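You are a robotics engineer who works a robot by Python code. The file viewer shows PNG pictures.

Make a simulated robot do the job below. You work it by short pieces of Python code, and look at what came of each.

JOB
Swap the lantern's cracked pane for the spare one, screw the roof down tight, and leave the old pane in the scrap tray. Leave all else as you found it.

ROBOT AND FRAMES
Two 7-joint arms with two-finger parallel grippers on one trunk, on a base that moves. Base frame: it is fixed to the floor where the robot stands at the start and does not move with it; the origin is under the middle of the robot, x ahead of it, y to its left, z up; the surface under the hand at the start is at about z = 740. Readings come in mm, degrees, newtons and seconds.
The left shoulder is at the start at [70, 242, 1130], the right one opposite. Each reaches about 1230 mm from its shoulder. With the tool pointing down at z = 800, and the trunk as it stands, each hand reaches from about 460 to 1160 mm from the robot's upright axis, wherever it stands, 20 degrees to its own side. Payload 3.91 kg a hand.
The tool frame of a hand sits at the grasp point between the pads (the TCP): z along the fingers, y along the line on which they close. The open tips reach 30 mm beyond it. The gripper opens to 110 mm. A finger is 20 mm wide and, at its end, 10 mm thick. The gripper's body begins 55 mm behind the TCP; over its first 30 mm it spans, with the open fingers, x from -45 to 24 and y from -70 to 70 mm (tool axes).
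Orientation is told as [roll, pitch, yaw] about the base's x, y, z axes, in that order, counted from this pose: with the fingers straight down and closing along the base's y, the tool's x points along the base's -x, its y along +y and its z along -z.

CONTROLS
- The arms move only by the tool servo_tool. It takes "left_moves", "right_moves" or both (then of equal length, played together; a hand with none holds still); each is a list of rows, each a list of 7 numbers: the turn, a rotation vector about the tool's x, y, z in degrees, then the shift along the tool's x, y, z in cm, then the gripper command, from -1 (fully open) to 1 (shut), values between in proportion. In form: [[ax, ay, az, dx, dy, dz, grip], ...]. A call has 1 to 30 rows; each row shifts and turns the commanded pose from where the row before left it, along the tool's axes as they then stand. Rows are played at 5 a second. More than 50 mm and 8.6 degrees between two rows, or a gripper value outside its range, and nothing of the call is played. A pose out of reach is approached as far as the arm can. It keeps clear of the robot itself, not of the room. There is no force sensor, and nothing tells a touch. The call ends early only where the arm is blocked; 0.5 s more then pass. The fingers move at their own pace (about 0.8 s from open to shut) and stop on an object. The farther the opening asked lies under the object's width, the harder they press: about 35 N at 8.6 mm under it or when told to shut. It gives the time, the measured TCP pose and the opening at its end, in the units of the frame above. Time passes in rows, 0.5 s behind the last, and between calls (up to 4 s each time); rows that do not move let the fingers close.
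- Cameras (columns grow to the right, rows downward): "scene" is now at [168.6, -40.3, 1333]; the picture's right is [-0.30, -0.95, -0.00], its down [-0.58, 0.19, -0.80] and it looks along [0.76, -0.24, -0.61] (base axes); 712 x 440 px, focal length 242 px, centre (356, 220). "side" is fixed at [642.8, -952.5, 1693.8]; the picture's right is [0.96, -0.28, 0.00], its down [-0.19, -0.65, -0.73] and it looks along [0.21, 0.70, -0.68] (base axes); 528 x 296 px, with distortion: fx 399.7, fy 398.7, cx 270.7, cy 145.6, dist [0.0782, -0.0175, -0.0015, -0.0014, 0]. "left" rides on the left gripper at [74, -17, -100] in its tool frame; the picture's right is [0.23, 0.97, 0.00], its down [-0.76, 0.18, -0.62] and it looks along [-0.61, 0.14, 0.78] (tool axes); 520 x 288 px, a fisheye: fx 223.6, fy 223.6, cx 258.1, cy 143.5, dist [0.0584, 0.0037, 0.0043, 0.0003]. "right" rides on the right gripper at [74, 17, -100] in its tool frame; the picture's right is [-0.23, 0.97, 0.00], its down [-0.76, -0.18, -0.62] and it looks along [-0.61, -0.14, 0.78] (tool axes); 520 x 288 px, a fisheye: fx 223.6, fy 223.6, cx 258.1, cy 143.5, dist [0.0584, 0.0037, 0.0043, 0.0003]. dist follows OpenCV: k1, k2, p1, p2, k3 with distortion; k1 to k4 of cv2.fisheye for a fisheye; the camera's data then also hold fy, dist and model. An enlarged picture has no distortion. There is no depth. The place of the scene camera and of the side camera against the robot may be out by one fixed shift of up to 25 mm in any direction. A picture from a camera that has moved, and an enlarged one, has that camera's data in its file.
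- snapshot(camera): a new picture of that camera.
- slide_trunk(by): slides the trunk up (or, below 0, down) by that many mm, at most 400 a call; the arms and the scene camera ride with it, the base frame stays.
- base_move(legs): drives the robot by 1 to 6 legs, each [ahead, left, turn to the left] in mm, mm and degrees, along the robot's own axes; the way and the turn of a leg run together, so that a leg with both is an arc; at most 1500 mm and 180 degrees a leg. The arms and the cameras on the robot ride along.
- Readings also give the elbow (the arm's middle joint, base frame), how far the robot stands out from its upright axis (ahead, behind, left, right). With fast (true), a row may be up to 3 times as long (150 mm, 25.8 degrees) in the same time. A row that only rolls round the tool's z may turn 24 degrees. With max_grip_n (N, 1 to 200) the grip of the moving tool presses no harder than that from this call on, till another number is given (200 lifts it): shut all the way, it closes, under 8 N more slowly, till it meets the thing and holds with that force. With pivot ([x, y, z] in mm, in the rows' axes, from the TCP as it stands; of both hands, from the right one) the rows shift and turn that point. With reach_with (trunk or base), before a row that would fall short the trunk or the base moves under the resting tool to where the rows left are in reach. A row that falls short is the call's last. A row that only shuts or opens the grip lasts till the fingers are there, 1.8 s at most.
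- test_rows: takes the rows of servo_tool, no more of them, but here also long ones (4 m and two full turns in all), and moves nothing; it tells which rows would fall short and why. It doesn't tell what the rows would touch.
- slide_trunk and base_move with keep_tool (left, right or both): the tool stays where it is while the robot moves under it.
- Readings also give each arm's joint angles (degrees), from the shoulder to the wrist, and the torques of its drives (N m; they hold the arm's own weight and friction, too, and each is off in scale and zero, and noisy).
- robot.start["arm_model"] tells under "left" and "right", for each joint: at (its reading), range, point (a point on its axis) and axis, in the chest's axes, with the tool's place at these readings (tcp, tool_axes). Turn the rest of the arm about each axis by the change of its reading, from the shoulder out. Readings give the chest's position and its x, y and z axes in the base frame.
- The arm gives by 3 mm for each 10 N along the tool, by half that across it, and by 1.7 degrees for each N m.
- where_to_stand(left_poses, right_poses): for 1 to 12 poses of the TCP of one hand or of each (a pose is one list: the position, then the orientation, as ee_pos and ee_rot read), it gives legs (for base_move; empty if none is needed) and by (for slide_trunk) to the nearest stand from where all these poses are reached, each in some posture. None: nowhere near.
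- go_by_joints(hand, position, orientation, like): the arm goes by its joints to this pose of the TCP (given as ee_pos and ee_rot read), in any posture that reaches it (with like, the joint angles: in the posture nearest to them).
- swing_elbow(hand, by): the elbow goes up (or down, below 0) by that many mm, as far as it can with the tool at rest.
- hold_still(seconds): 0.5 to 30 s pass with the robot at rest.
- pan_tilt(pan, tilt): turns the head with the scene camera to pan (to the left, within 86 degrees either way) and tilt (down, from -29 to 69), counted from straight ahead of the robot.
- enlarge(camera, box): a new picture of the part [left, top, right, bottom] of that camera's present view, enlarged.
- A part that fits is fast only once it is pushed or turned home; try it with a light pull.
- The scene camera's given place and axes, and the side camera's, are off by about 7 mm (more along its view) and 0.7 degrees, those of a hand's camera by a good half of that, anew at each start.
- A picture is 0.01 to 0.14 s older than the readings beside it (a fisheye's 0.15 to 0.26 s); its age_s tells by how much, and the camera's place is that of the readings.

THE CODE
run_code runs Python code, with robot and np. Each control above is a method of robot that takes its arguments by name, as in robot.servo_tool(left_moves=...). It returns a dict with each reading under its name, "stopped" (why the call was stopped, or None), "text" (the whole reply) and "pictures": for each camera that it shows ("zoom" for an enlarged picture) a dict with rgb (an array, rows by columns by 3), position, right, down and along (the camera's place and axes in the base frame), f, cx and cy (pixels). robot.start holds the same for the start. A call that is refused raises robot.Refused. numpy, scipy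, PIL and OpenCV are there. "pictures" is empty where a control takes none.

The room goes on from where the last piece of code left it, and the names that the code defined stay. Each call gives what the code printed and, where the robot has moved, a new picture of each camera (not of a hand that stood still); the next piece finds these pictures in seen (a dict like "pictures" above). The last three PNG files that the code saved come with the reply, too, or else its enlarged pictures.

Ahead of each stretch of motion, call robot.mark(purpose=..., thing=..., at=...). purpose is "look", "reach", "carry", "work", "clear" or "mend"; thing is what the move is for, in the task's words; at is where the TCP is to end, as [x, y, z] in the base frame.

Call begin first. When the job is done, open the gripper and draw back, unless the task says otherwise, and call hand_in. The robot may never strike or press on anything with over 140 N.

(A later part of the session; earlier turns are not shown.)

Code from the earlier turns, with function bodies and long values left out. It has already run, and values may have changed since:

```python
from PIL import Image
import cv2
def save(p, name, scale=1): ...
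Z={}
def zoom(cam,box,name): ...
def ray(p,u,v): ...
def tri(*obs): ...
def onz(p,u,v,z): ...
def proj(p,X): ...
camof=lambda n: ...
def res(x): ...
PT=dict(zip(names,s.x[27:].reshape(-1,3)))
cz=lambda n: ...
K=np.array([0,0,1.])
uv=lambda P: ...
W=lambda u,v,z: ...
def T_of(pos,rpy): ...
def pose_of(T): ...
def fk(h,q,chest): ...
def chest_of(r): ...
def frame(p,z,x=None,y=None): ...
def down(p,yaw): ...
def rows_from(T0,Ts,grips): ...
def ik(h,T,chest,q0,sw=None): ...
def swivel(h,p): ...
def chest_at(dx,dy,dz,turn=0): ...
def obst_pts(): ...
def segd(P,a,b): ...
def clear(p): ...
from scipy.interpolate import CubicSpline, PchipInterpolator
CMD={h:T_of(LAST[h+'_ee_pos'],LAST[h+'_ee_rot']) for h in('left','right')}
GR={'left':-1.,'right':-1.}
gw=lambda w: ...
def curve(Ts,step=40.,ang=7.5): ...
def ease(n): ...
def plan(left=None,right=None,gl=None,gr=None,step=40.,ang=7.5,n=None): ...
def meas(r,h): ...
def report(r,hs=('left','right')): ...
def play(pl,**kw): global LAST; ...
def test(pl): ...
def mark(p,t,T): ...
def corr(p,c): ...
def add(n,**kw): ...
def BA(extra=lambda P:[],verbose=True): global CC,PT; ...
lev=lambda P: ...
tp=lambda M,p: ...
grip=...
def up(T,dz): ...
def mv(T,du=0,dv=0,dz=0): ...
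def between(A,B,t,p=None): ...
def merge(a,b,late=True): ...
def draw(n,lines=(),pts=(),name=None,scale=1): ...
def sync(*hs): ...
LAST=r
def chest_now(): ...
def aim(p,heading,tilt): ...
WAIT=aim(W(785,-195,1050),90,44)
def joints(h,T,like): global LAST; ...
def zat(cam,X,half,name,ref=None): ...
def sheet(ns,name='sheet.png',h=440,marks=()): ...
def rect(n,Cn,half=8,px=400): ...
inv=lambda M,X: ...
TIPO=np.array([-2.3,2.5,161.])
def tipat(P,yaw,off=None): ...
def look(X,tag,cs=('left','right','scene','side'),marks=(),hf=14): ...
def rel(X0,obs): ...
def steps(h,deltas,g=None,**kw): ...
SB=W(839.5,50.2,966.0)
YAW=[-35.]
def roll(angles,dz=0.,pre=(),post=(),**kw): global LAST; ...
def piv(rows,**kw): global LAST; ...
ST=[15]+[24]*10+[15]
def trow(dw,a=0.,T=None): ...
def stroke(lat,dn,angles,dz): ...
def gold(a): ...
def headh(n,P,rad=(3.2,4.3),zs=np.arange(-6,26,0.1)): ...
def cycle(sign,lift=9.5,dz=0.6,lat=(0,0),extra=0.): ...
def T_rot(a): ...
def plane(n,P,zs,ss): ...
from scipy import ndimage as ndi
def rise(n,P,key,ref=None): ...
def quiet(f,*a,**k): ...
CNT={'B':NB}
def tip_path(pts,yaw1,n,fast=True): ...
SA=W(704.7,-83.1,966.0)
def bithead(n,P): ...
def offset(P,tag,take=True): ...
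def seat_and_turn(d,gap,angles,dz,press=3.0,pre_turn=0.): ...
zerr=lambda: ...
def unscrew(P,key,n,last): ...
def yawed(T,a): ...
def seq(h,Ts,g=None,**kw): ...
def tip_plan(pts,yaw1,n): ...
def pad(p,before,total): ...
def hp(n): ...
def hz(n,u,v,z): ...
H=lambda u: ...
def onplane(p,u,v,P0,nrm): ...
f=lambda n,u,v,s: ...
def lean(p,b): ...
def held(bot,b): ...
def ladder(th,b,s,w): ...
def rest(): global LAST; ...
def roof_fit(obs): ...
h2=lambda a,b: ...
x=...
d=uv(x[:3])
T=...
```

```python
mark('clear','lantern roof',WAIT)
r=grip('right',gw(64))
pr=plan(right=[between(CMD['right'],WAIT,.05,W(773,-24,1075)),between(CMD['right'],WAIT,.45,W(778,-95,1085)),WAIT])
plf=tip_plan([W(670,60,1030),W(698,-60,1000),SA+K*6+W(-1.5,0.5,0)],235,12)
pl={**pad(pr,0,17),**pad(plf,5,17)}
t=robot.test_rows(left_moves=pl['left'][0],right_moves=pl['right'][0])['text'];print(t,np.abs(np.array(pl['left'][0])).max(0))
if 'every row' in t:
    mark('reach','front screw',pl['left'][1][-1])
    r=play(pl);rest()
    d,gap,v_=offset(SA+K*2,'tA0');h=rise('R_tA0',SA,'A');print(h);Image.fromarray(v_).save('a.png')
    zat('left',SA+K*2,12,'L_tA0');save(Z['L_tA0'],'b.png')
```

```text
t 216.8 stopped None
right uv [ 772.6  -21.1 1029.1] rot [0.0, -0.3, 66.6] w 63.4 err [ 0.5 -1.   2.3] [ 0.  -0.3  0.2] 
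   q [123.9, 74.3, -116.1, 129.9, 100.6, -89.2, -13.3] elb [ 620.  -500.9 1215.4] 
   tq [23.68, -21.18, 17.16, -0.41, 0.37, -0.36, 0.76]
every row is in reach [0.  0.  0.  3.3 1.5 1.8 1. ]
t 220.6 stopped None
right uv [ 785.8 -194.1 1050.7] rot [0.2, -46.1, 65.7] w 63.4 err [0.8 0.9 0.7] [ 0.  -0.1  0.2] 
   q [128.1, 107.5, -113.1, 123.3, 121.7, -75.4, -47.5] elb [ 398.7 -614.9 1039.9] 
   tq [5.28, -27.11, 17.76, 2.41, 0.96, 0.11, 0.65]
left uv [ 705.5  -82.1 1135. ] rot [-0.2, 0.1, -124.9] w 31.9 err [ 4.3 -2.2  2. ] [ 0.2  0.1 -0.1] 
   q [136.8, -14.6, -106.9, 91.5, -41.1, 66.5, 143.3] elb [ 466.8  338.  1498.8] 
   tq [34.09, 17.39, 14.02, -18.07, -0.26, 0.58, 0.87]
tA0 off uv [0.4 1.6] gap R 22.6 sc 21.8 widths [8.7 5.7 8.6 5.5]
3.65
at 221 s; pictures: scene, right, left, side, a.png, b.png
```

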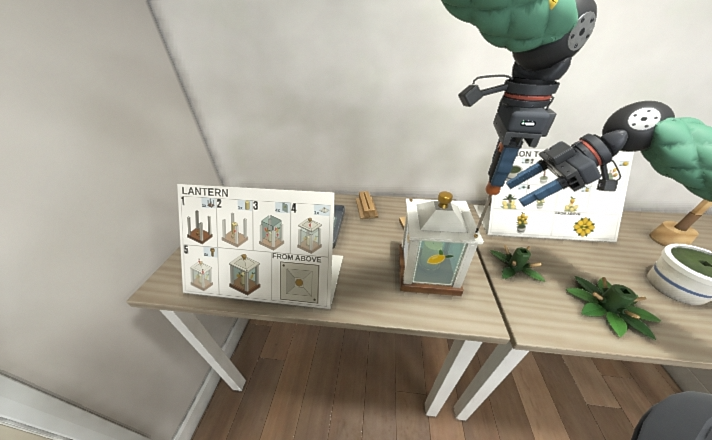

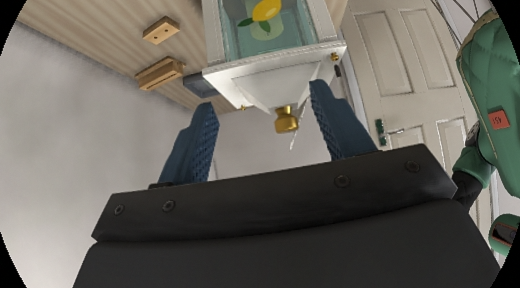

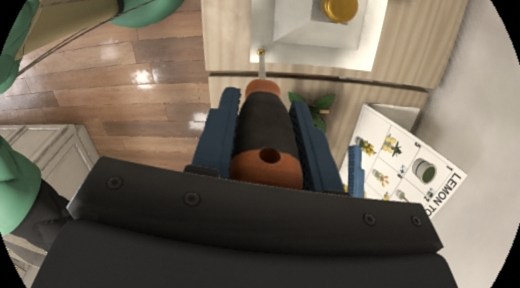

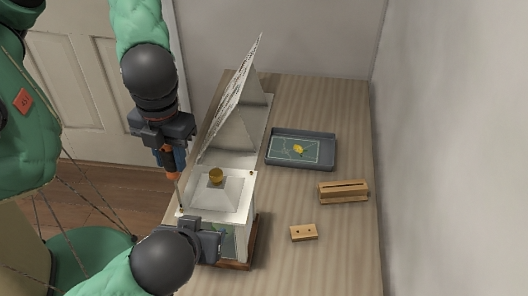

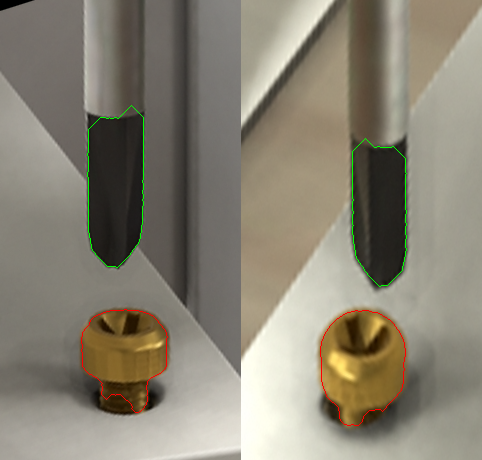

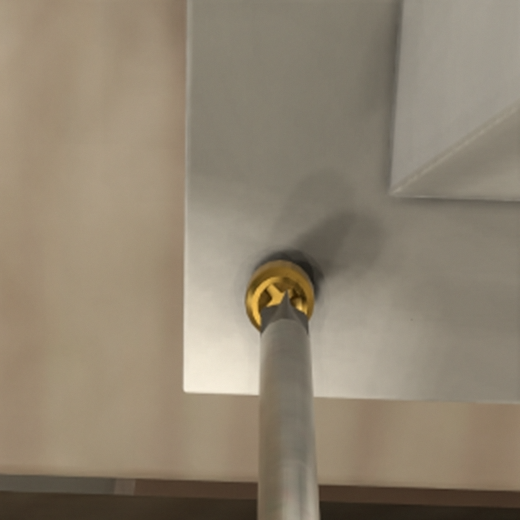

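```python
mark('work','front screw',tipat(SA-K*4,-70))
ang=[-a for a in [10,15,16]+[24]*10+[16]]
r=seat_and_turn(d,gap,ang,-0.6,press=3.2,pre_turn=-8);rest()
d,gap,v1=offset(SA+K*2,'tA1b');print(rise('R_tA1b',SA,'A'))
Image.fromarray(v1).save('a.png');zat('left',SA+K*2,12,'L_tA1');save(Z['L_tA1'],'b.png')
```

```text
t 225.0 stopped None
left uv [ 702.2  -86.  1126.9] rot [0.4, -0.4, -69.8] w 31.9 err [ 2.8 -1.7  5.2] [-0.4 -0.4 -0.2] 
   q [101.8, -13.2, -78.9, 92.4, -79.2, 97.4, -142.2] elb [ 597.   405.2 1247. ] 
   tq [39.49, 1.44, 19.89, -8.1, 0.36, 0.69, 0.76]
tip [707.2 -86.  965.9] cmd tip [702.8 -84.2 960.7] yaw -70.0
tA1b off uv [ 0.  -0.2] gap R 14.2 sc 14.8 widths [8.5 6.3 8.4 5.9]
2.85
at 225 s; pictures: scene, left, side, a.png, b.png
```

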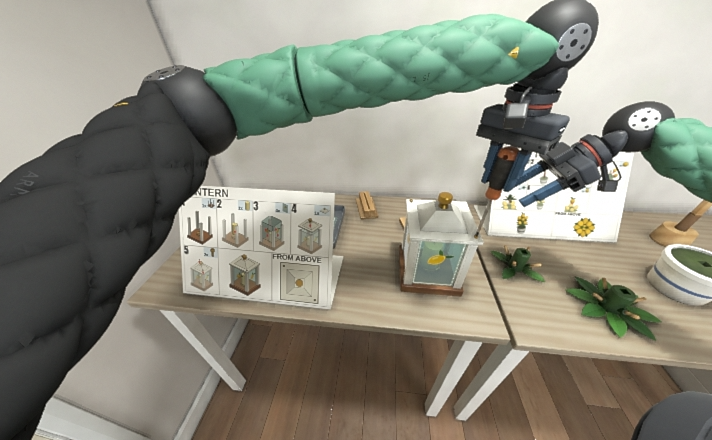

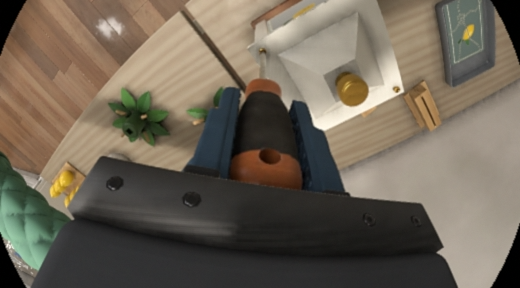

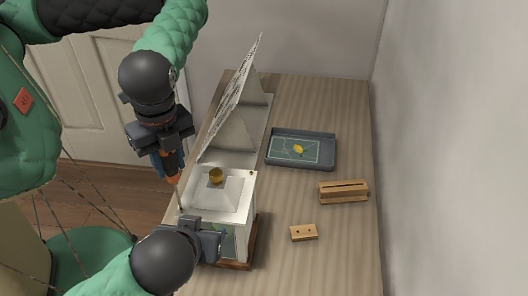

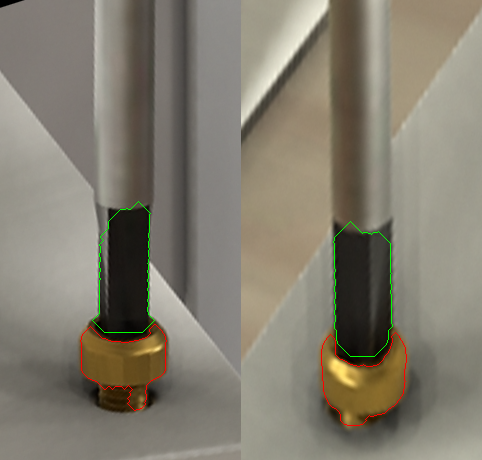

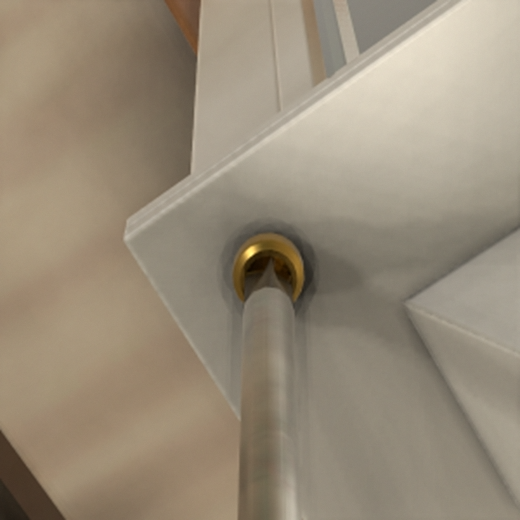

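```python
def sidepos(n,P):
    zs=np.arange(-14,14,.1);ss=np.arange(-10,10.01,.1);a,_=plane(n,P,zs,ss);a=a.astype(float)
    g=(gold(a)>.5);g=ndi.binary_opening(ndi.binary_fill_holes(ndi.binary_closing(g,iterations=5)),iterations=8)
    l,k=ndi.label(g);g=l==1+np.argmax(ndi.sum(g,l,range(1,k+1)));w=g.sum(1);rr=np.where(w>0.75*w.max())[0]
    return round(float(zs[rr[-1]]+zs[rr[0]])/2,2),round(float(zs[rr[-1]]),2),round(float(np.mean([ss[g[i]].mean() for i in rr])),2)
print('tight A',sidepos('sd_roof',SA),'free A',sidepos('sd_roof4',SA),sidepos('sd_roof10',SA),'tight B',sidepos('sd_roof',SB),sidepos('sd_b1',SB),'free B',sidepos('sd_roof4',SB),sidepos('sd_roof10',SB))
CNT['tA']=1;CNT['tB']=0
def back_and_measure(P,key,back=ST):
    r=quiet(roll,list(back),pre=[4.5,4.5]);rest();CNT[key]+=1;tag='%s%da'%(key,CNT[key])
    d,gap,v_=offset(P+K*1,tag);zat('side',P,20,'sd_'+tag);print('   lifted: rise',rise('R_'+tag,P,key[1]),'side',sidepos('sd_'+tag,P))
    return d,gap,v_,r
def screw(P,key,n):
    vis=[]
    for i in range(n):
        d,gap,v_,r=back_and_measure(P,key);vis.append(v_)
        if r['stopped'] or not 17.5<gap<28 or np.linalg.norm(d)>5: print('STOP after lift');break
        r=quiet(seat_and_turn,d,gap,[-a for a in ST],-0.6,press=3.2);tag='%s%db'%(key,CNT[key])
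        d,gap,v_=offset(P+K*1,tag);vis.append(v_);print('   stroke',CNT[key],'rise',rise('R_'+tag,P,key[1]),'q7',r['left_joint angles'][6],'tq7',r['left_joint torques'][6],'zerr %.1f'%zerr())
        if r['stopped'] or gap>16.3: print('STOP after stroke');break
    Image.fromarray(np.hstack(vis[-4:])).save('a.png')
mark('work','front screw',tipat(SA-K*6,-70))
screw(SA,'tA',3)
```

```text
tight A (-4.8, -0.3, 0.04) free A (-1.5, 3.0, -0.01) (-1.3, 3.4, 0.08) tight B (-4.0, 0.2, 0.53) (-4.35, -0.1, 0.45) free B (-0.85, 3.3, 0.6) (-0.75, 3.3, 0.56)
tA2a off uv [0.4 1.6] gap R 23.6 sc 22.3 widths [8.7 5.1 8.6 5.7]
   lifted: rise 3.05 side (-2.15, 2.4, 0.07)
tA2b off uv [ 0.  -0.1] gap R 14.3 sc 14.8 widths [8.6 6.2 8.4 5.8]
   stroke 2 rise 2.0 q7 -142.7 tq7 0.86 zerr 6.5
tA3a off uv [ 0.9 -0.4] gap R 19.1 sc 18.4 widths [8.6 5.1 8.5 5.7]
   lifted: rise 2.5 side (-3.2, 1.0, 0.03)
tA3b off uv [-0.1 -0.1] gap R 14.8 sc 14.8 widths [8.6 5.8 8.4 6. ]
   stroke 3 rise 1.7 q7 -142.4 tq7 0.74 zerr 4.8
tA4a off uv [-2.8  0.6] gap R 33.2 sc 20.8 widths [8.6 8.1 8.6 5.7]
   lifted: rise 1.9 side (-3.4, 1.1, 0.1)
STOP after lift
at 244 s; pictures: scene, left, side, a.png
```

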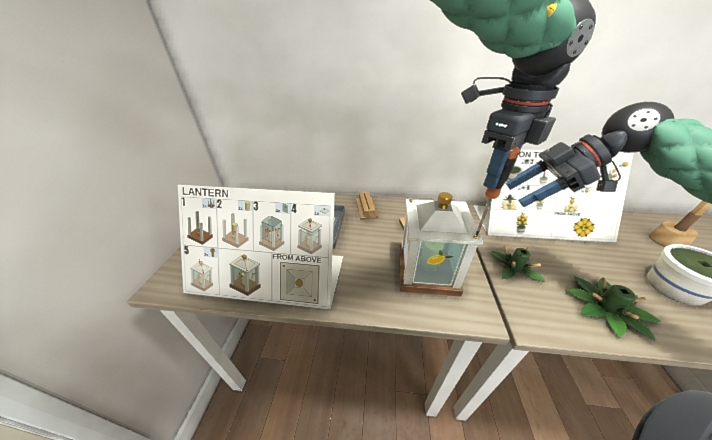

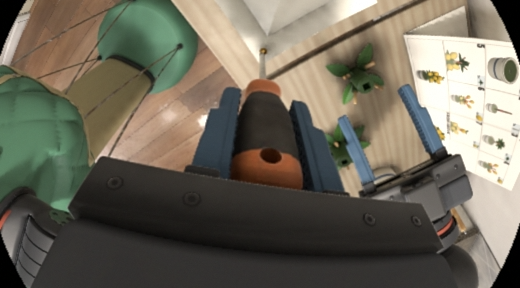

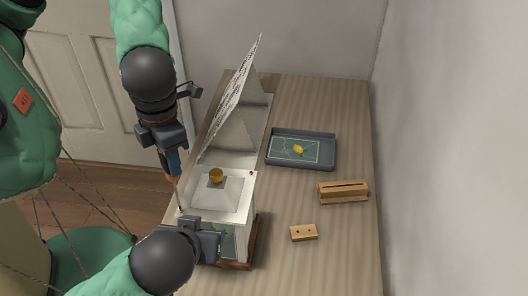

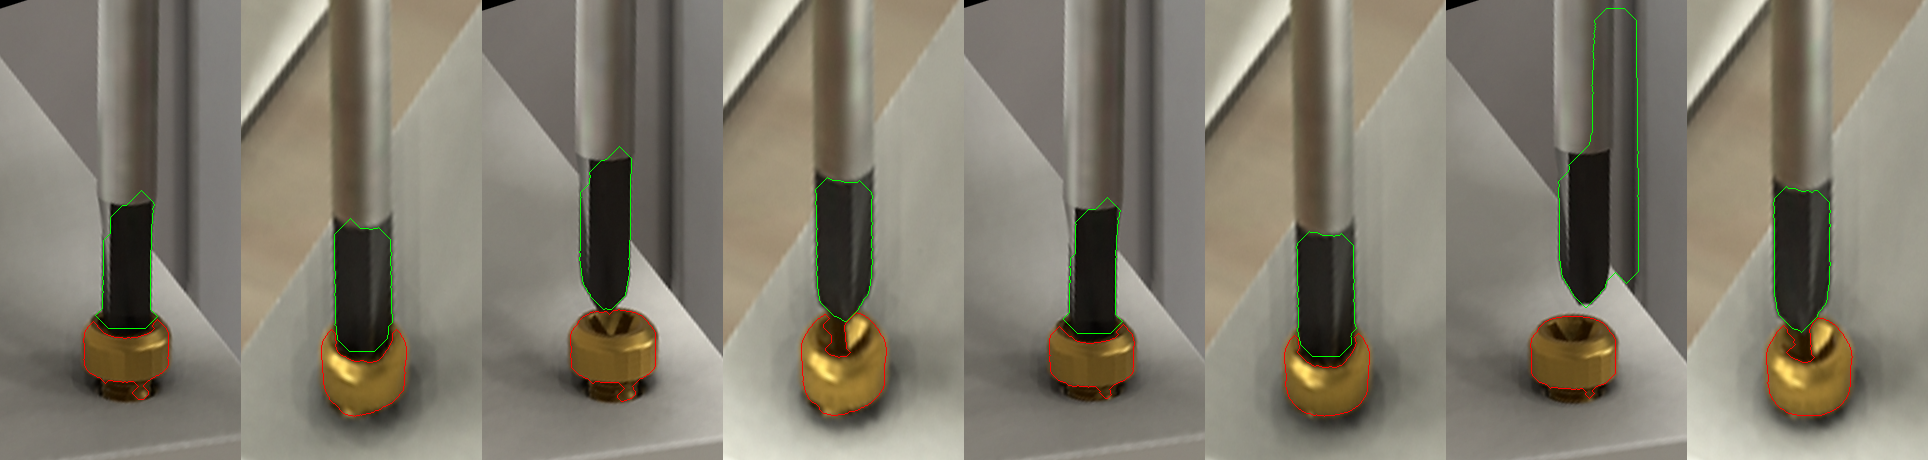

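```python
def bithead(n,P):
    zs=np.arange(-12,34,.1);ss=np.arange(-12,12.01,.1);a,side=plane(n,P,zs,ss);a=a.astype(float)
    g=(gold(a)>.5)&(a.max(2)>60);g=ndi.binary_opening(ndi.binary_fill_holes(ndi.binary_closing(g,iterations=3)),iterations=4)
    l,k=ndi.label(g);g=l==1+np.argmax(ndi.sum(g,l,range(1,k+1)))
    w=g.sum(1);rows_=np.where(w>0.9*w.max())[0];hc=np.mean([(ss[g[i]].min()+ss[g[i]].max())/2 for i in rows_]);hz=zs[rows_].mean()
    lum=a.mean(2);dk=(lum<(50 if n[0]=='R' else 72))&(gold(a)<.3)&(zs[:,None]>hz+2.5);dk=ndi.binary_opening(dk,iterations=3)
    if n[0]!='R': dk=ndi.binary_opening(ndi.binary_fill_holes(ndi.binary_closing(dk,iterations=8)),iterations=12)
    l,k=ndi.label(dk);dk=l==1+np.argmax(ndi.sum(dk,l,range(1,k+1)))
    w2=dk.sum(1);nz=np.where(w2>0)[0];bz=zs[np.where(w2>0.6*min(w2.max(),62))[0][-1]]
    if n[0]=='R' and bz-hz>18: r2=nz[2:14]
    else: r2=np.where(w2>0.85*min(w2.max(),62))[0]
    bc=np.median([(ss[dk[i]].min()+ss[dk[i]].max())/2 for i in r2])
    v=a.copy();v[g^ndi.binary_erosion(g)]=[255,0,0];v[dk^ndi.binary_erosion(dk)]=[0,255,0]
    ray_=P-cz(n)['position'];hh=np.hypot(*ray_[:2])
    return dict(side=side,off=bc-hc,hc=hc,hz=hz,bz=bz,hw=w.max()*.1,bw=w2.max()*.1,vis=v[::-1].astype('u1'),slope=np.r_[ray_[:2],0]/hh*(-ray_[2]/hh))
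for t in('tA2a','tA3a','tA3b'): offset(SA+K,t,False)
offset(SB,'B7a',False)
d,gap,v0=offset(SA+K,'tA4a',False)
if 17.5<gap<24 and np.linalg.norm(d)<2.5:
    r=quiet(seat_and_turn,d,gap,[-a for a in ST],-0.6,press=3.2)
    _,g_,v1=offset(SA+K,'tA4b')
    d,gap,v2,r=back_and_measure(SA,'tA')
    Image.fromarray(np.hstack([v0,v1,v2])).save('a.png')
```

```text
tA2a off uv [0.3 1.6] gap R 23.5 sc 22.4 widths [8.7 4.8 8.6 5.7]
tA3a off uv [ 0.8 -0.4] gap R 19.0 sc 18.4 widths [8.6 4.8 8.5 5.7]
tA3b off uv [-0.4  0. ] gap R 14.8 sc 15.0 widths [8.6 4.8 8.4 5.8]
B7a off uv [0.2 0.3] gap R 23.3 sc 22.1 widths [8.5 5.7 8.5 5.8]
tA4a off uv [-1.2 -0.2] gap R 20.1 sc 19.5 widths [8.6 4.9 8.6 5.7]
tA4b off uv [-0.1 -0. ] gap R 14.8 sc 14.8 widths [8.6 4.9 8.5 5.9]
tA5a off uv [0.3 0.2] gap R 21.4 sc 20.0 widths [8.6 4.8 8.6 5.7]
   lifted: rise 1.25 side (-4.0, 0.6, 0.07)
at 251 s; pictures: scene, side, a.png
```

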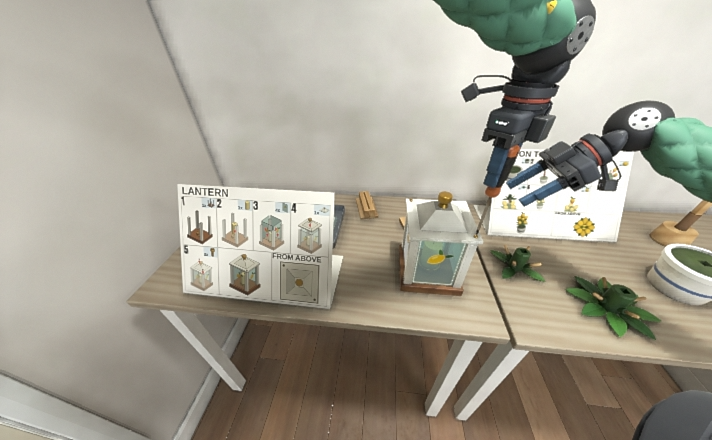

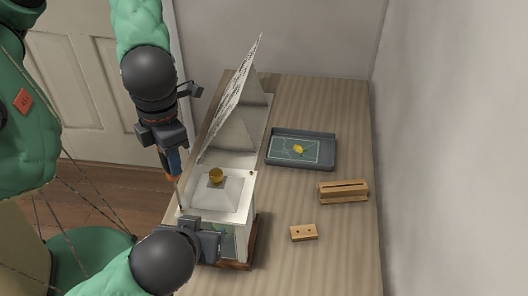

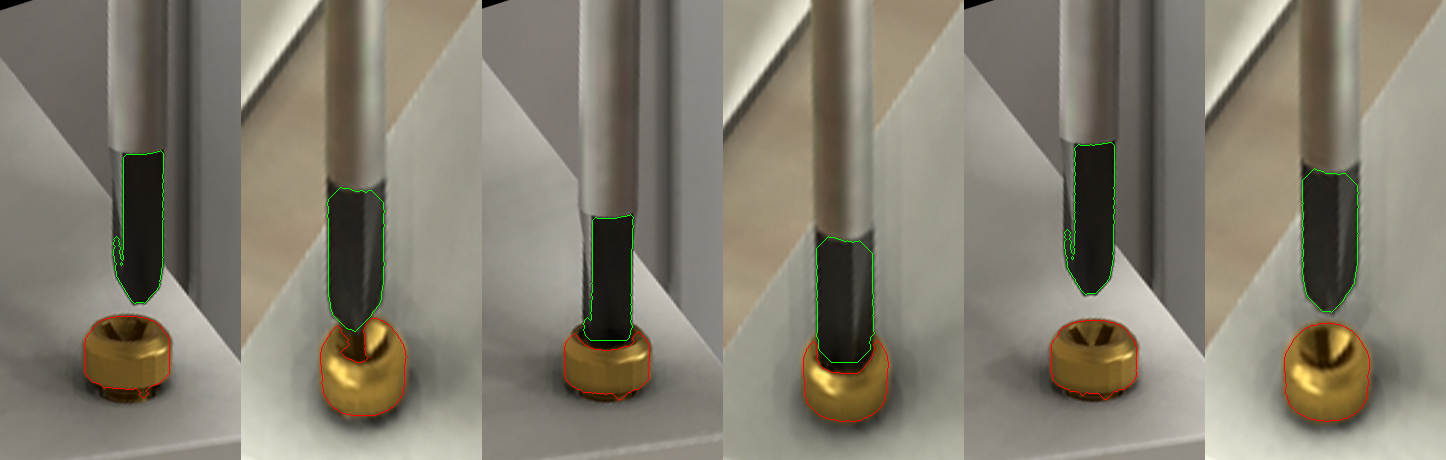

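```python
r=quiet(seat_and_turn,d,gap,[-a for a in ST],-0.6,press=3.2);report(r,['left'])
_,g_,v1=offset(SA+K,'tA5b')
d,gap,v2,r=back_and_measure(SA,'tA')
Image.fromarray(np.hstack([v1,v2])).save('a.png')
zat('left',SA,12,'L_tA6');zoom('side',[170,160,265,230],'sd_roof11');sheet(['L_tA6','sd_roof11'],'b.png')
```

```text
t 254.3 stopped None
left uv [ 702.1  -86.2 1124.5] rot [0.6, -0.2, -69.8] w 31.7 err [ 3.2 -0.7  5.9] [-0.6 -0.2 -0.2] 
   q [104.0, -13.0, -80.8, 92.3, -77.1, 95.2, -142.7] elb [ 593.9  405.1 1262.2] 
   tq [38.23, -0.7, 17.81, -8.45, 0.25, 0.08, 0.67]
tA5b off uv [ 0.1 -0.3] gap R 14.9 sc 14.6 widths [8.5 5.2 8.4 5.8]
tA6a off uv [ 0.9 -0.9] gap R 20.4 sc 18.9 widths [8.6 5.  8.6 5.7]
   lifted: rise 0.8 side (-4.75, -0.4, 0.08)
at 258 s; pictures: scene, side, a.png, b.png
```

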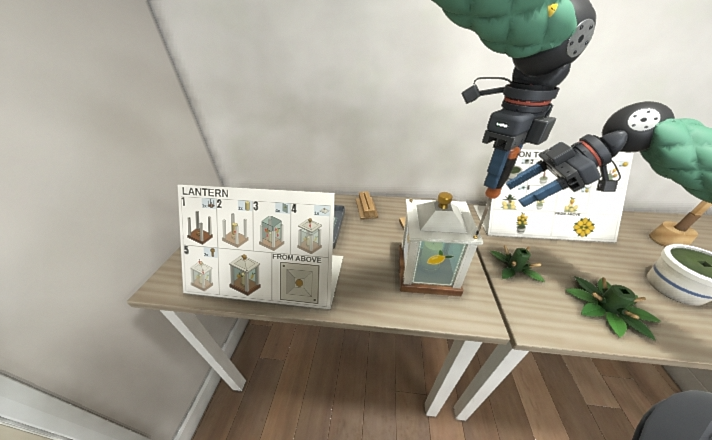

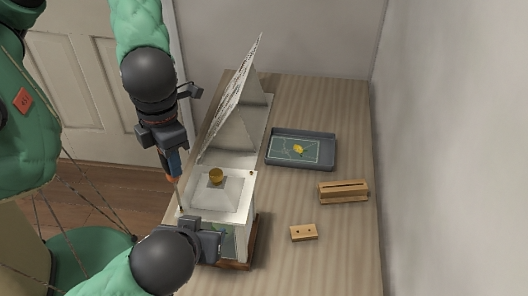

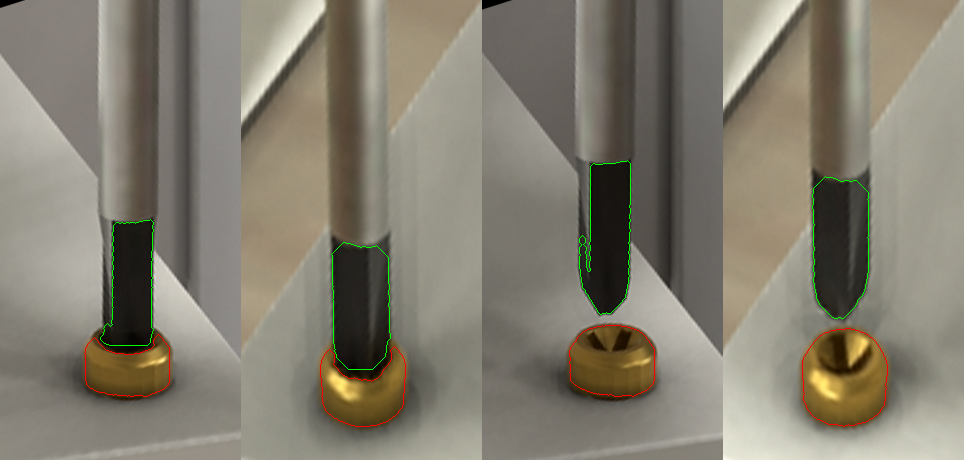

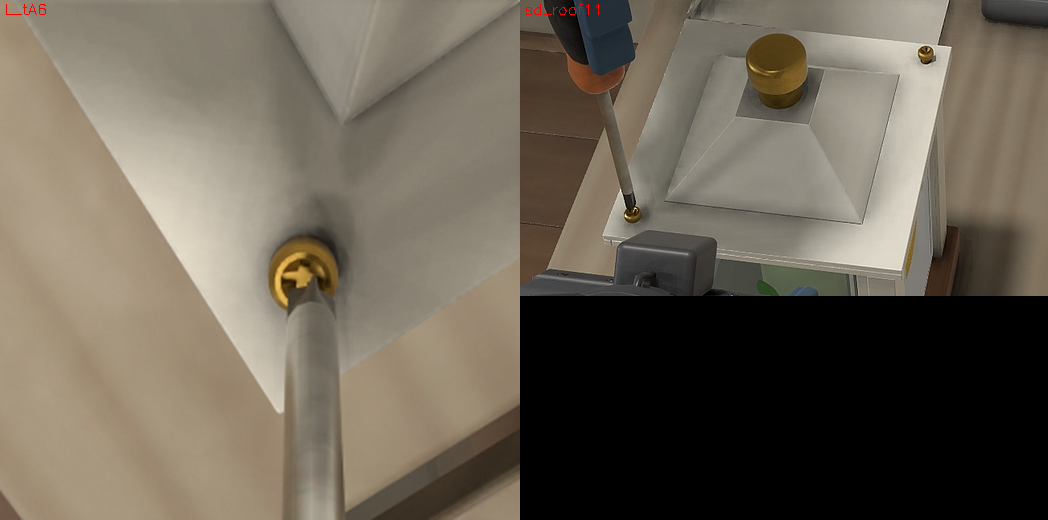

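```python
def shift_of(n,ref,P,half=28):
    a,b=[cv2.cvtColor(np.ascontiguousarray(Z[k]['rgb']),cv2.COLOR_RGB2GRAY).astype('f4') for k in(n,ref)]
    e=lambda g:np.hypot(cv2.Sobel(g,cv2.CV_32F,1,0),cv2.Sobel(g,cv2.CV_32F,0,1))
    u,v=proj(cz(ref),P).astype(int);v=min(v,a.shape[0]-half-1);t=e(b)[v-half:v+half,u-half:u+half]
    c=cv2.matchTemplate(e(a),t,cv2.TM_CCOEFF_NORMED);iy,ix=np.unravel_index(c.argmax(),c.shape);return (ix-(u-half),iy-(v-half))
def hole(n):
    a=Z[n]['rgb'].astype(float);org=(a[...,0]>a[...,2]*1.5)&(a[...,0]>a[...,1]*1.3);lum=a.mean(2)
    m=org&(lum<0.55*np.median(lum[org]));m=ndi.binary_opening(m,iterations=4);l,k=ndi.label(m);i=1+np.argmax(ndi.sum(m,l,range(1,k+1)));return np.round(ndi.center_of_mass(l==i)[::-1],0)
NS=[0]
def snug_check(P,far):
    NS[0]+=1;t='sn%d'%NS[0];zoom('side',[170,160,265,230],'sd_'+t);zoom('left',[232,135,302,180],'L_'+t)
    d,g,v=quiet(offset,P,t);s=shift_of('sd_'+t,'sd_roof11',far)
    print('yaw',YAW[0],'gap %.1f'%g,'lantern px',s,'hole',hole('L_'+t),'tq7',LAST['left_joint torques'][6],'meas yaw',LAST['left_ee_rot'][2],'w',LAST['left_width'],'zerr %.1f'%zerr());return g,s,v
mark('work','front screw',tipat(SA-K*7,110))
r=quiet(seat_and_turn,d,gap,[-15,-20,-18],0,press=4.0,pre_turn=8)
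vis=[]
for i in range(6):
    g,s,v=snug_check(SA,PT['cBL']);vis.append(v)
    if g>15.8 or np.hypot(*s)>2.5 or r['stopped'] or i==5: break
    r=quiet(roll,[-15,-15])
Image.fromarray(np.hstack(vis[-4:])).save('a.png');sheet(['L_sn1','L_sn%d'%NS[0]],'b.png');sheet(['sd_roof11','sd_sn%d'%NS[0]],'c.png')
```

```text
yaw 155.0 gap 14.9 lantern px (np.int64(0), np.int64(0)) hole [ 90. 402.] tq7 0.9 meas yaw 155.4 w 31.5 zerr 5.6
yaw 125.0 gap 14.7 lantern px (np.int64(0), np.int64(0)) hole [ 78. 398.] tq7 0.82 meas yaw 125.2 w 31.5 zerr 6.2
yaw 95.0 gap 14.9 lantern px (np.int64(0), np.int64(0)) hole [ 36. 384.] tq7 0.9 meas yaw 95.3 w 31.5 zerr 5.1
yaw 65.0 gap 14.7 lantern px (np.int64(0), np.int64(0)) hole [ 26. 365.] tq7 0.54 meas yaw 65.8 w 31.5 zerr 6.9
yaw 35.0 gap 14.8 lantern px (np.int64(0), np.int64(0)) hole [313. 277.] tq7 0.32 meas yaw 36.0 w 31.5 zerr 6.9
yaw 5.0 gap 14.6 lantern px (np.int64(0), np.int64(0)) hole [ 12. 343.] tq7 0.19 meas yaw 6.7 w 31.5 zerr 5.3
at 264 s; pictures: scene, left, side, a.png, b.png, c.png
```

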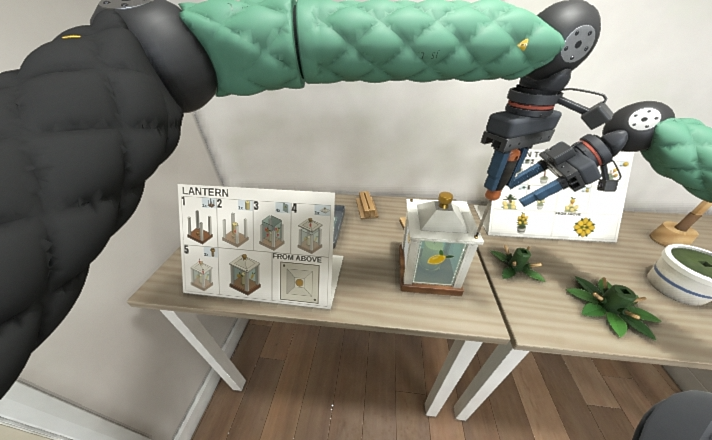

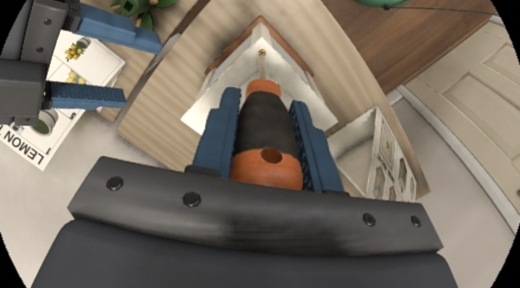

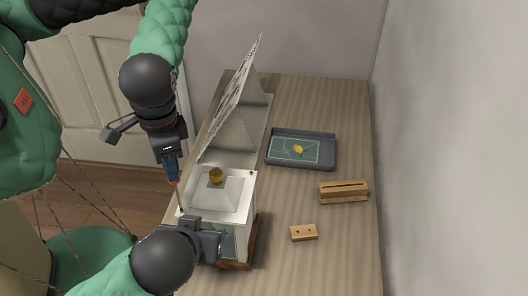

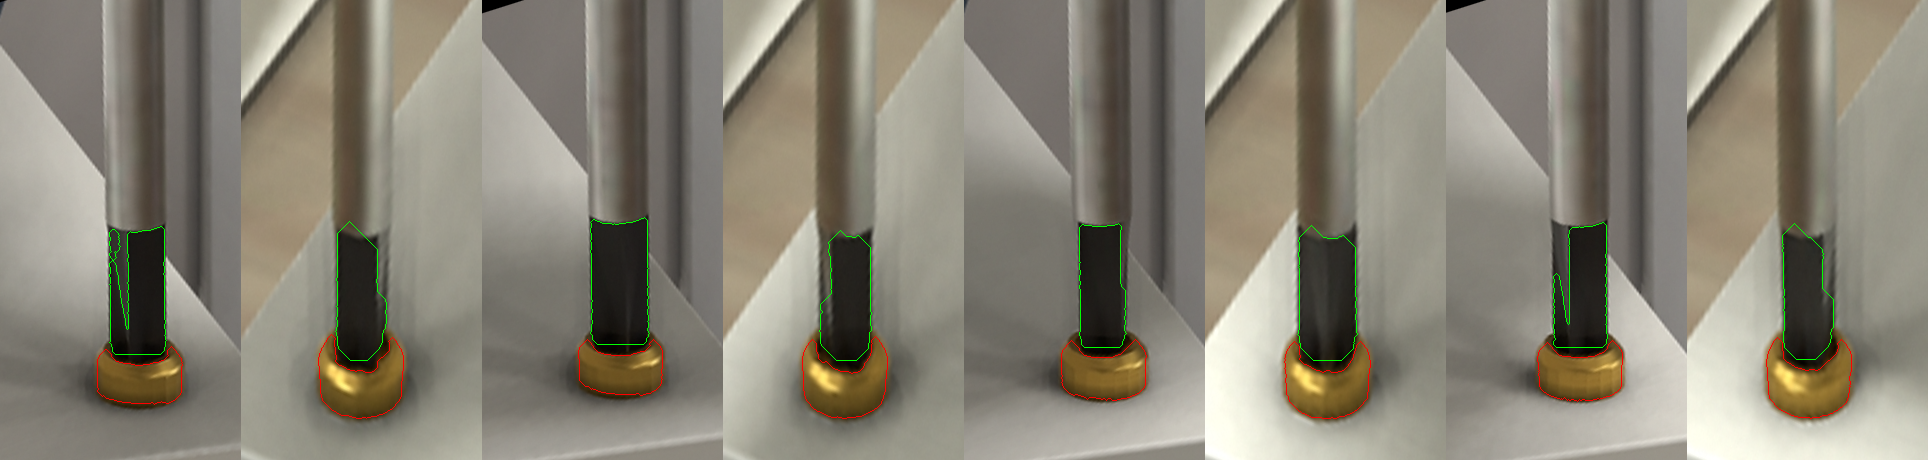

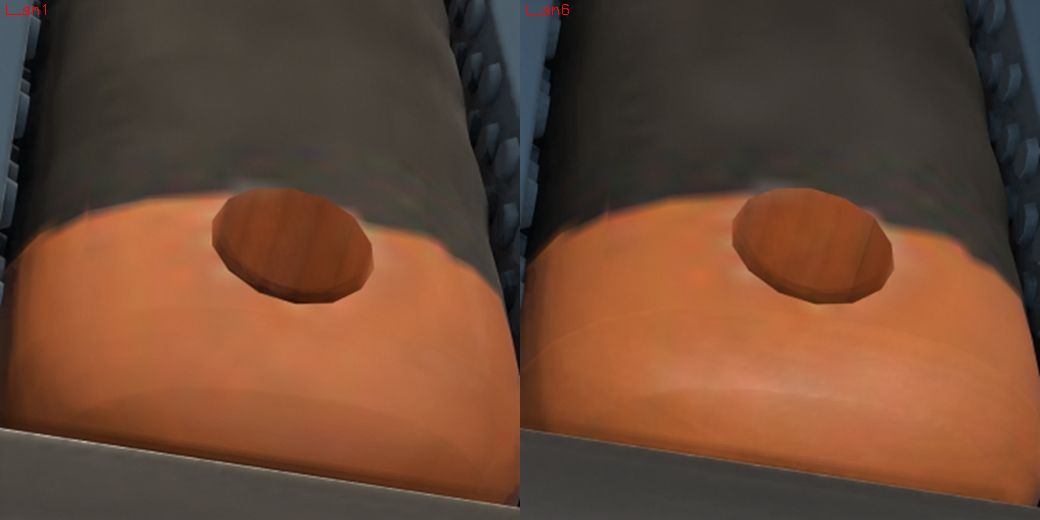

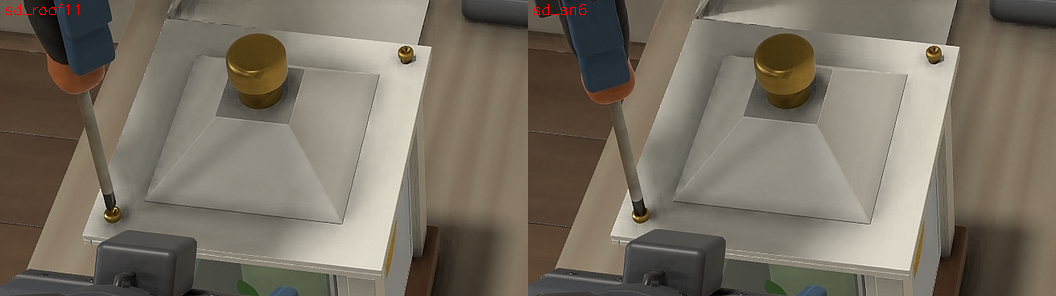

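```python
def hole(n):
    a,b=[cv2.cvtColor(np.ascontiguousarray(Z[k]['rgb']),cv2.COLOR_RGB2GRAY).astype('f4') for k in(n,'L_sn1')]
    e=lambda g:np.hypot(cv2.Sobel(cv2.GaussianBlur(g,(0,0),2),cv2.CV_32F,1,0),cv2.Sobel(cv2.GaussianBlur(g,(0,0),2),cv2.CV_32F,0,1))
    c=cv2.matchTemplate(e(a),e(b)[180:312,203:383],cv2.TM_CCOEFF_NORMED);iy,ix=np.unravel_index(c.argmax(),c.shape);return int(ix-203),int(iy-180)
vis=[]
for i in range(3):
    r=quiet(roll,[-8,-7])
    g,s,v=snug_check(SA,PT['cBL']);vis.append(v)
    lag=(LAST['left_ee_rot'][2]-YAW[0]+180)%360-180
    if g>15.6 or np.hypot(*s)>2.5 or r['stopped'] or abs(hole('L_sn%d'%NS[0])[0])>10 or lag>2.6: break
Image.fromarray(np.hstack(vis[-4:])).save('a.png');sheet(['L_sn1','L_sn%d'%NS[0]],'b.png');sheet(['sd_roof11','sd_sn%d'%NS[0]],'c.png')
```

```text
yaw -10.0 gap 14.8 lantern px (np.int64(0), np.int64(0)) hole (0, 0) tq7 0.16 meas yaw -8.1 w 31.5 zerr 6.0
yaw -25.0 gap 14.8 lantern px (np.int64(0), np.int64(0)) hole (0, 0) tq7 -0.05 meas yaw -22.8 w 31.8 zerr 5.2
yaw -40.0 gap 14.8 lantern px (np.int64(0), np.int64(0)) hole (0, -1) tq7 -0.3 meas yaw -37.9 w 31.6 zerr 5.3
at 266 s; pictures: scene, left, side, a.png, b.png, c.png
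```

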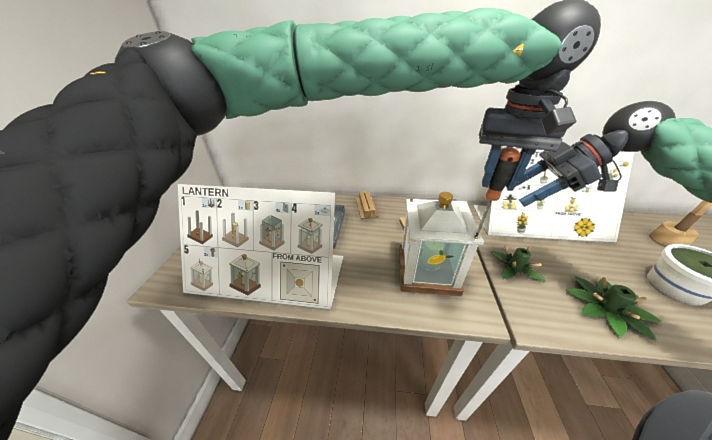

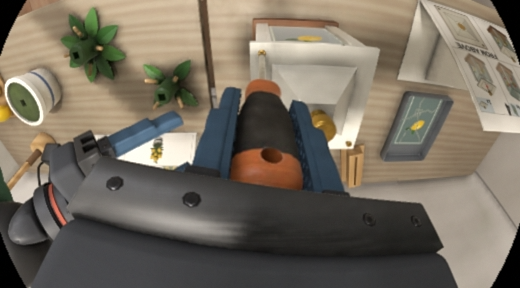

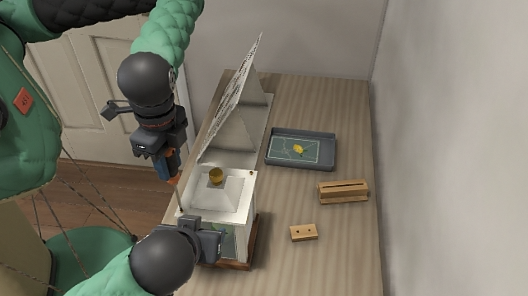

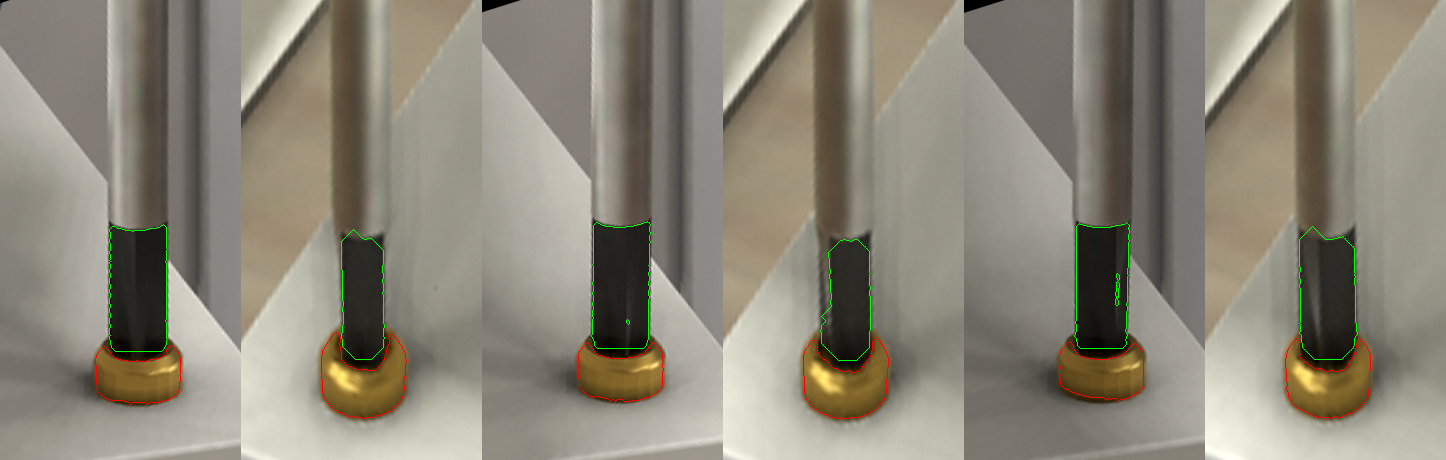

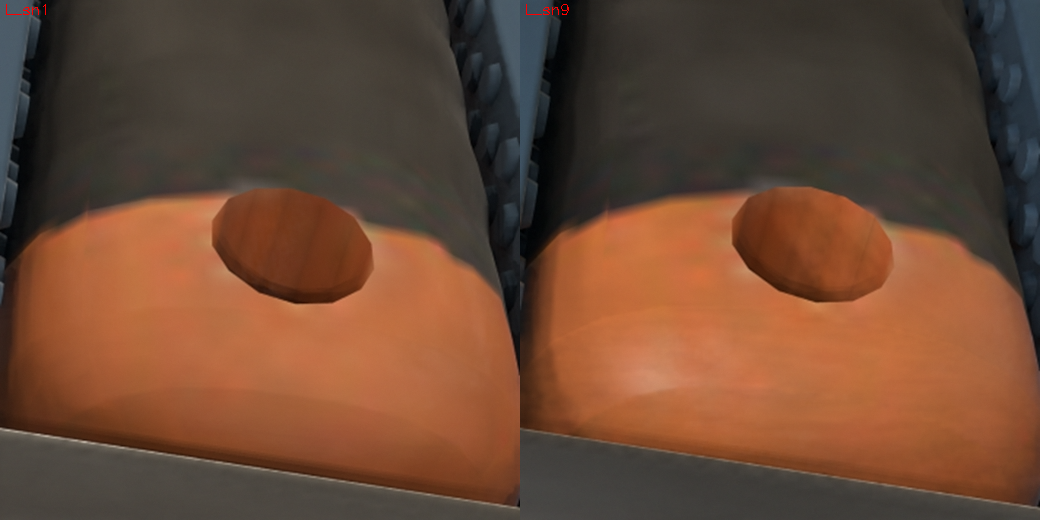

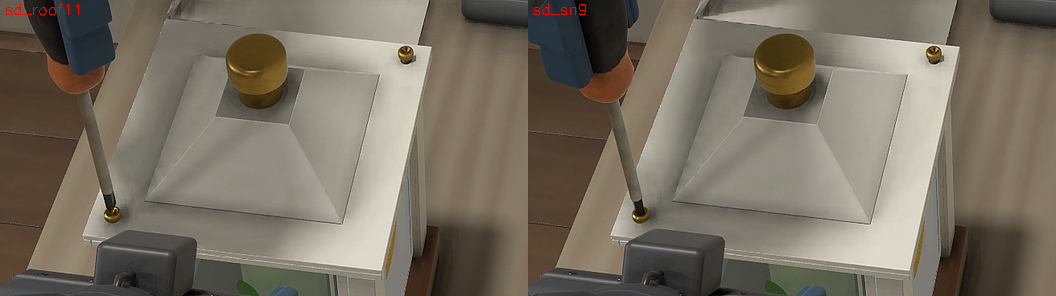

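```python
mark('clear','front screw',tipat(SA+K*8,-35))
T0=CMD['left'];c0=tp(T0,TIPO)
Ts=[tipat(c0+K*2,-36),tipat(c0+K*8,-35),tipat(c0+K*15,-34)]
P=np.array([c0+K*15,W(708,-55,1000),W(740,22,1012),W(812,50,1000),SB+K*6+W(-1.8,0.8,0)]);s=np.r_[0,np.cumsum(np.linalg.norm(np.diff(P,axis=0),axis=1))];f=PchipInterpolator(s/s[-1],P)
Ts+=[tipat(f(t),-34+(225+34)*t) for t in ease(14)]
mark('reach','back screw',Ts[-1])
r=seq('left',Ts,fast=True);YAW[0]=225.;rest()
d,gap,v_=offset(SB+K*2,'tB0');h=rise('R_tB0',SB,'B');print(h);Image.fromarray(v_).save('a.png')
zat('left',SB+K*2,12,'L_tB0');zat('right',SA,14,'R_tAend');sheet(['L_tB0','R_tAend','R_sA2'],'b.png')
zat('side',SA,20,'sd_tAend');zoom('side',[170,160,265,230],'sd_roof12');print(sidepos('sd_tAend',SA),sidepos('sd_roof12',SA),sidepos('sd_roof',SA))
```

```text
t 270.1 stopped None
left uv [ 840.1   53.9 1135.9] rot [-0.2, -0.2, -134.8] w 31.6 err [ 3.9 -0.2  2.9] [ 0.2 -0.2 -0.2] 
   q [132.2, -9.6, -117.2, 82.1, -40.2, 69.5, 117.1] elb [ 489.3  397.9 1481. ] 
   tq [41.2, 11.47, 13.53, -18.7, -0.17, 0.64, 0.68]
tB0 off uv [-0.9  2.8] gap R 23.7 sc 22.6 widths [8.5 5.7 8.5 5.8]
3.35
(-4.8, -0.2, 0.08) (-4.6, 0.1, -0.02) (-4.8, -0.3, 0.04)
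at 271 s; pictures: scene, left, side, a.png, b.png
```

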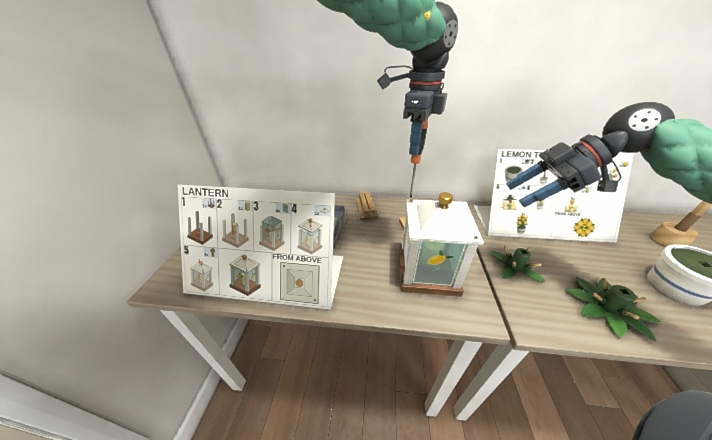

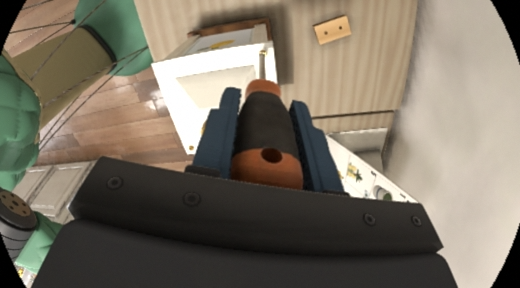

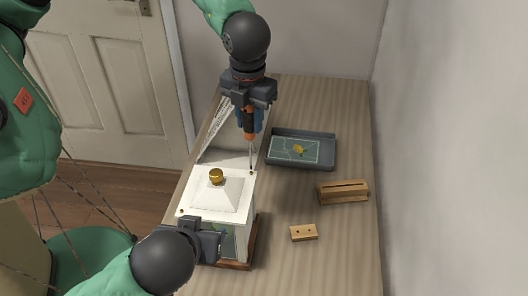

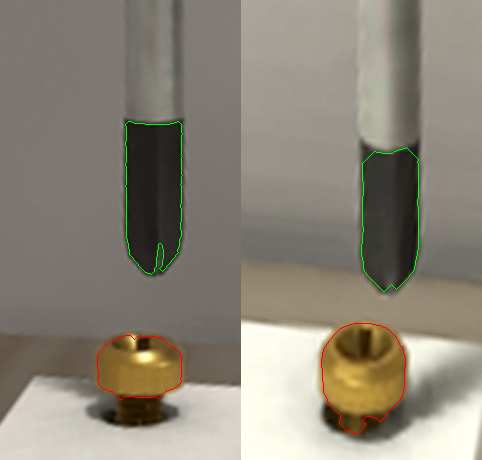

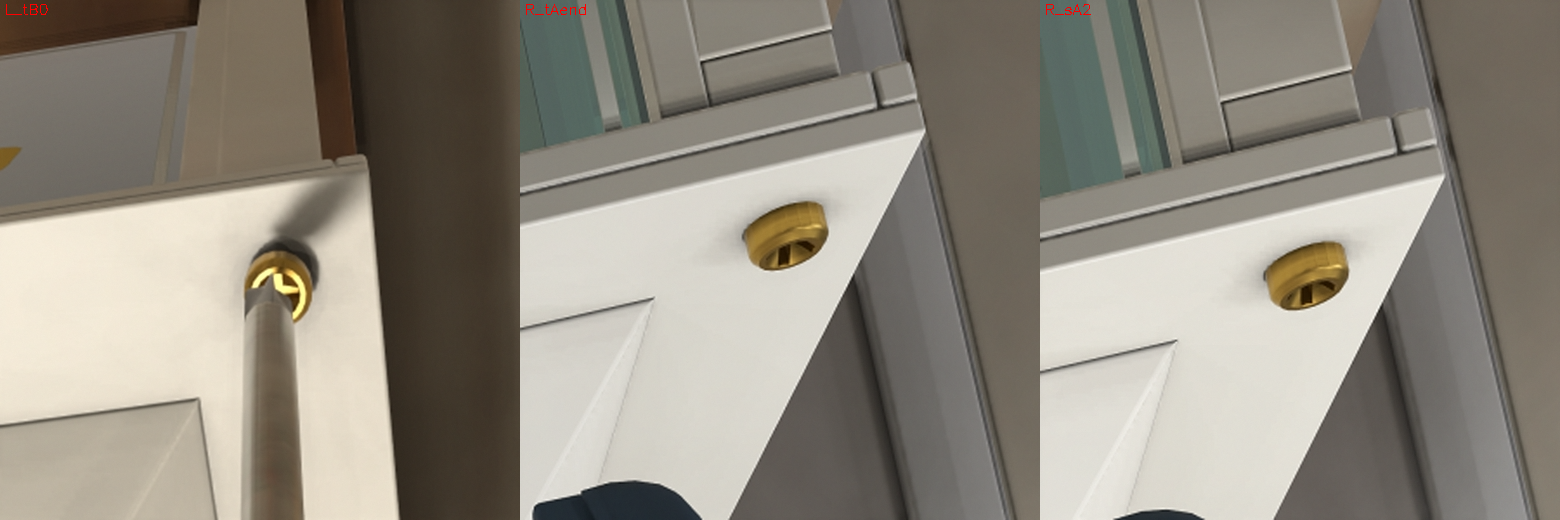

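```python
print(d,gap,YAW,CNT,ST,SB,uv(SB),GR)
print({k:np.round(uv(v),1) for k,v in PT.items()})
```

```text
[0.4 3.  0. ] 23.68336056034709 [225.0] {'B': 7, 'A': 6, 'tA': 6, 'tB': 0} [15, 24, 24, 24, 24, 24, 24, 24, 24, 24, 24, 15] [ 787.3 -295.6  966. ] [839.5  50.2 966. ] {'left': 1.0, 'right': -0.16363636363636358}
{'drvhole': array([893.3, 173.1, 790.2]), 'h1': array([964.8,  25.9, 777.2]), 'h2': array([995.3,  34.5, 777.2]), 'pTN': array([1025. ,  174.7,  938.6]), 'pTF': array([1138.2,  204.2,  934. ]), 'stNR': array([1024.1,  134.5,  766.9]), 'stNL': array([1005.1,  201.2,  769.3]), 'cFR': array([692.7, -96.1, 959.9]), 'cFL': array([692.1,  63.3, 960. ]), 'cBL': array([852. ,  62.9, 960. ]), 'cBR': array([852.2, -96.4, 959.9]), 'sA': array([705.3, -83.1, 964.3]), 'sB': array([839.2,  50.4, 964.3]), 'knob': array([ 772. ,  -16. , 1028.1]), 'tip': array([704.7, 187.9, 762.9]), 'tray1': array([838.4, 278.9, 785. ]), 'tray2': array([841.4, 432.2, 785.7]), 'tray3': array([1054.7,  428.3,  787.5]), 'tray4': array([1051.6,  275. ,  787.7]), 'flap': array([809.5, 243.5, 760.6])}
at 271 s; pictures: none, as the robot has not moved
```

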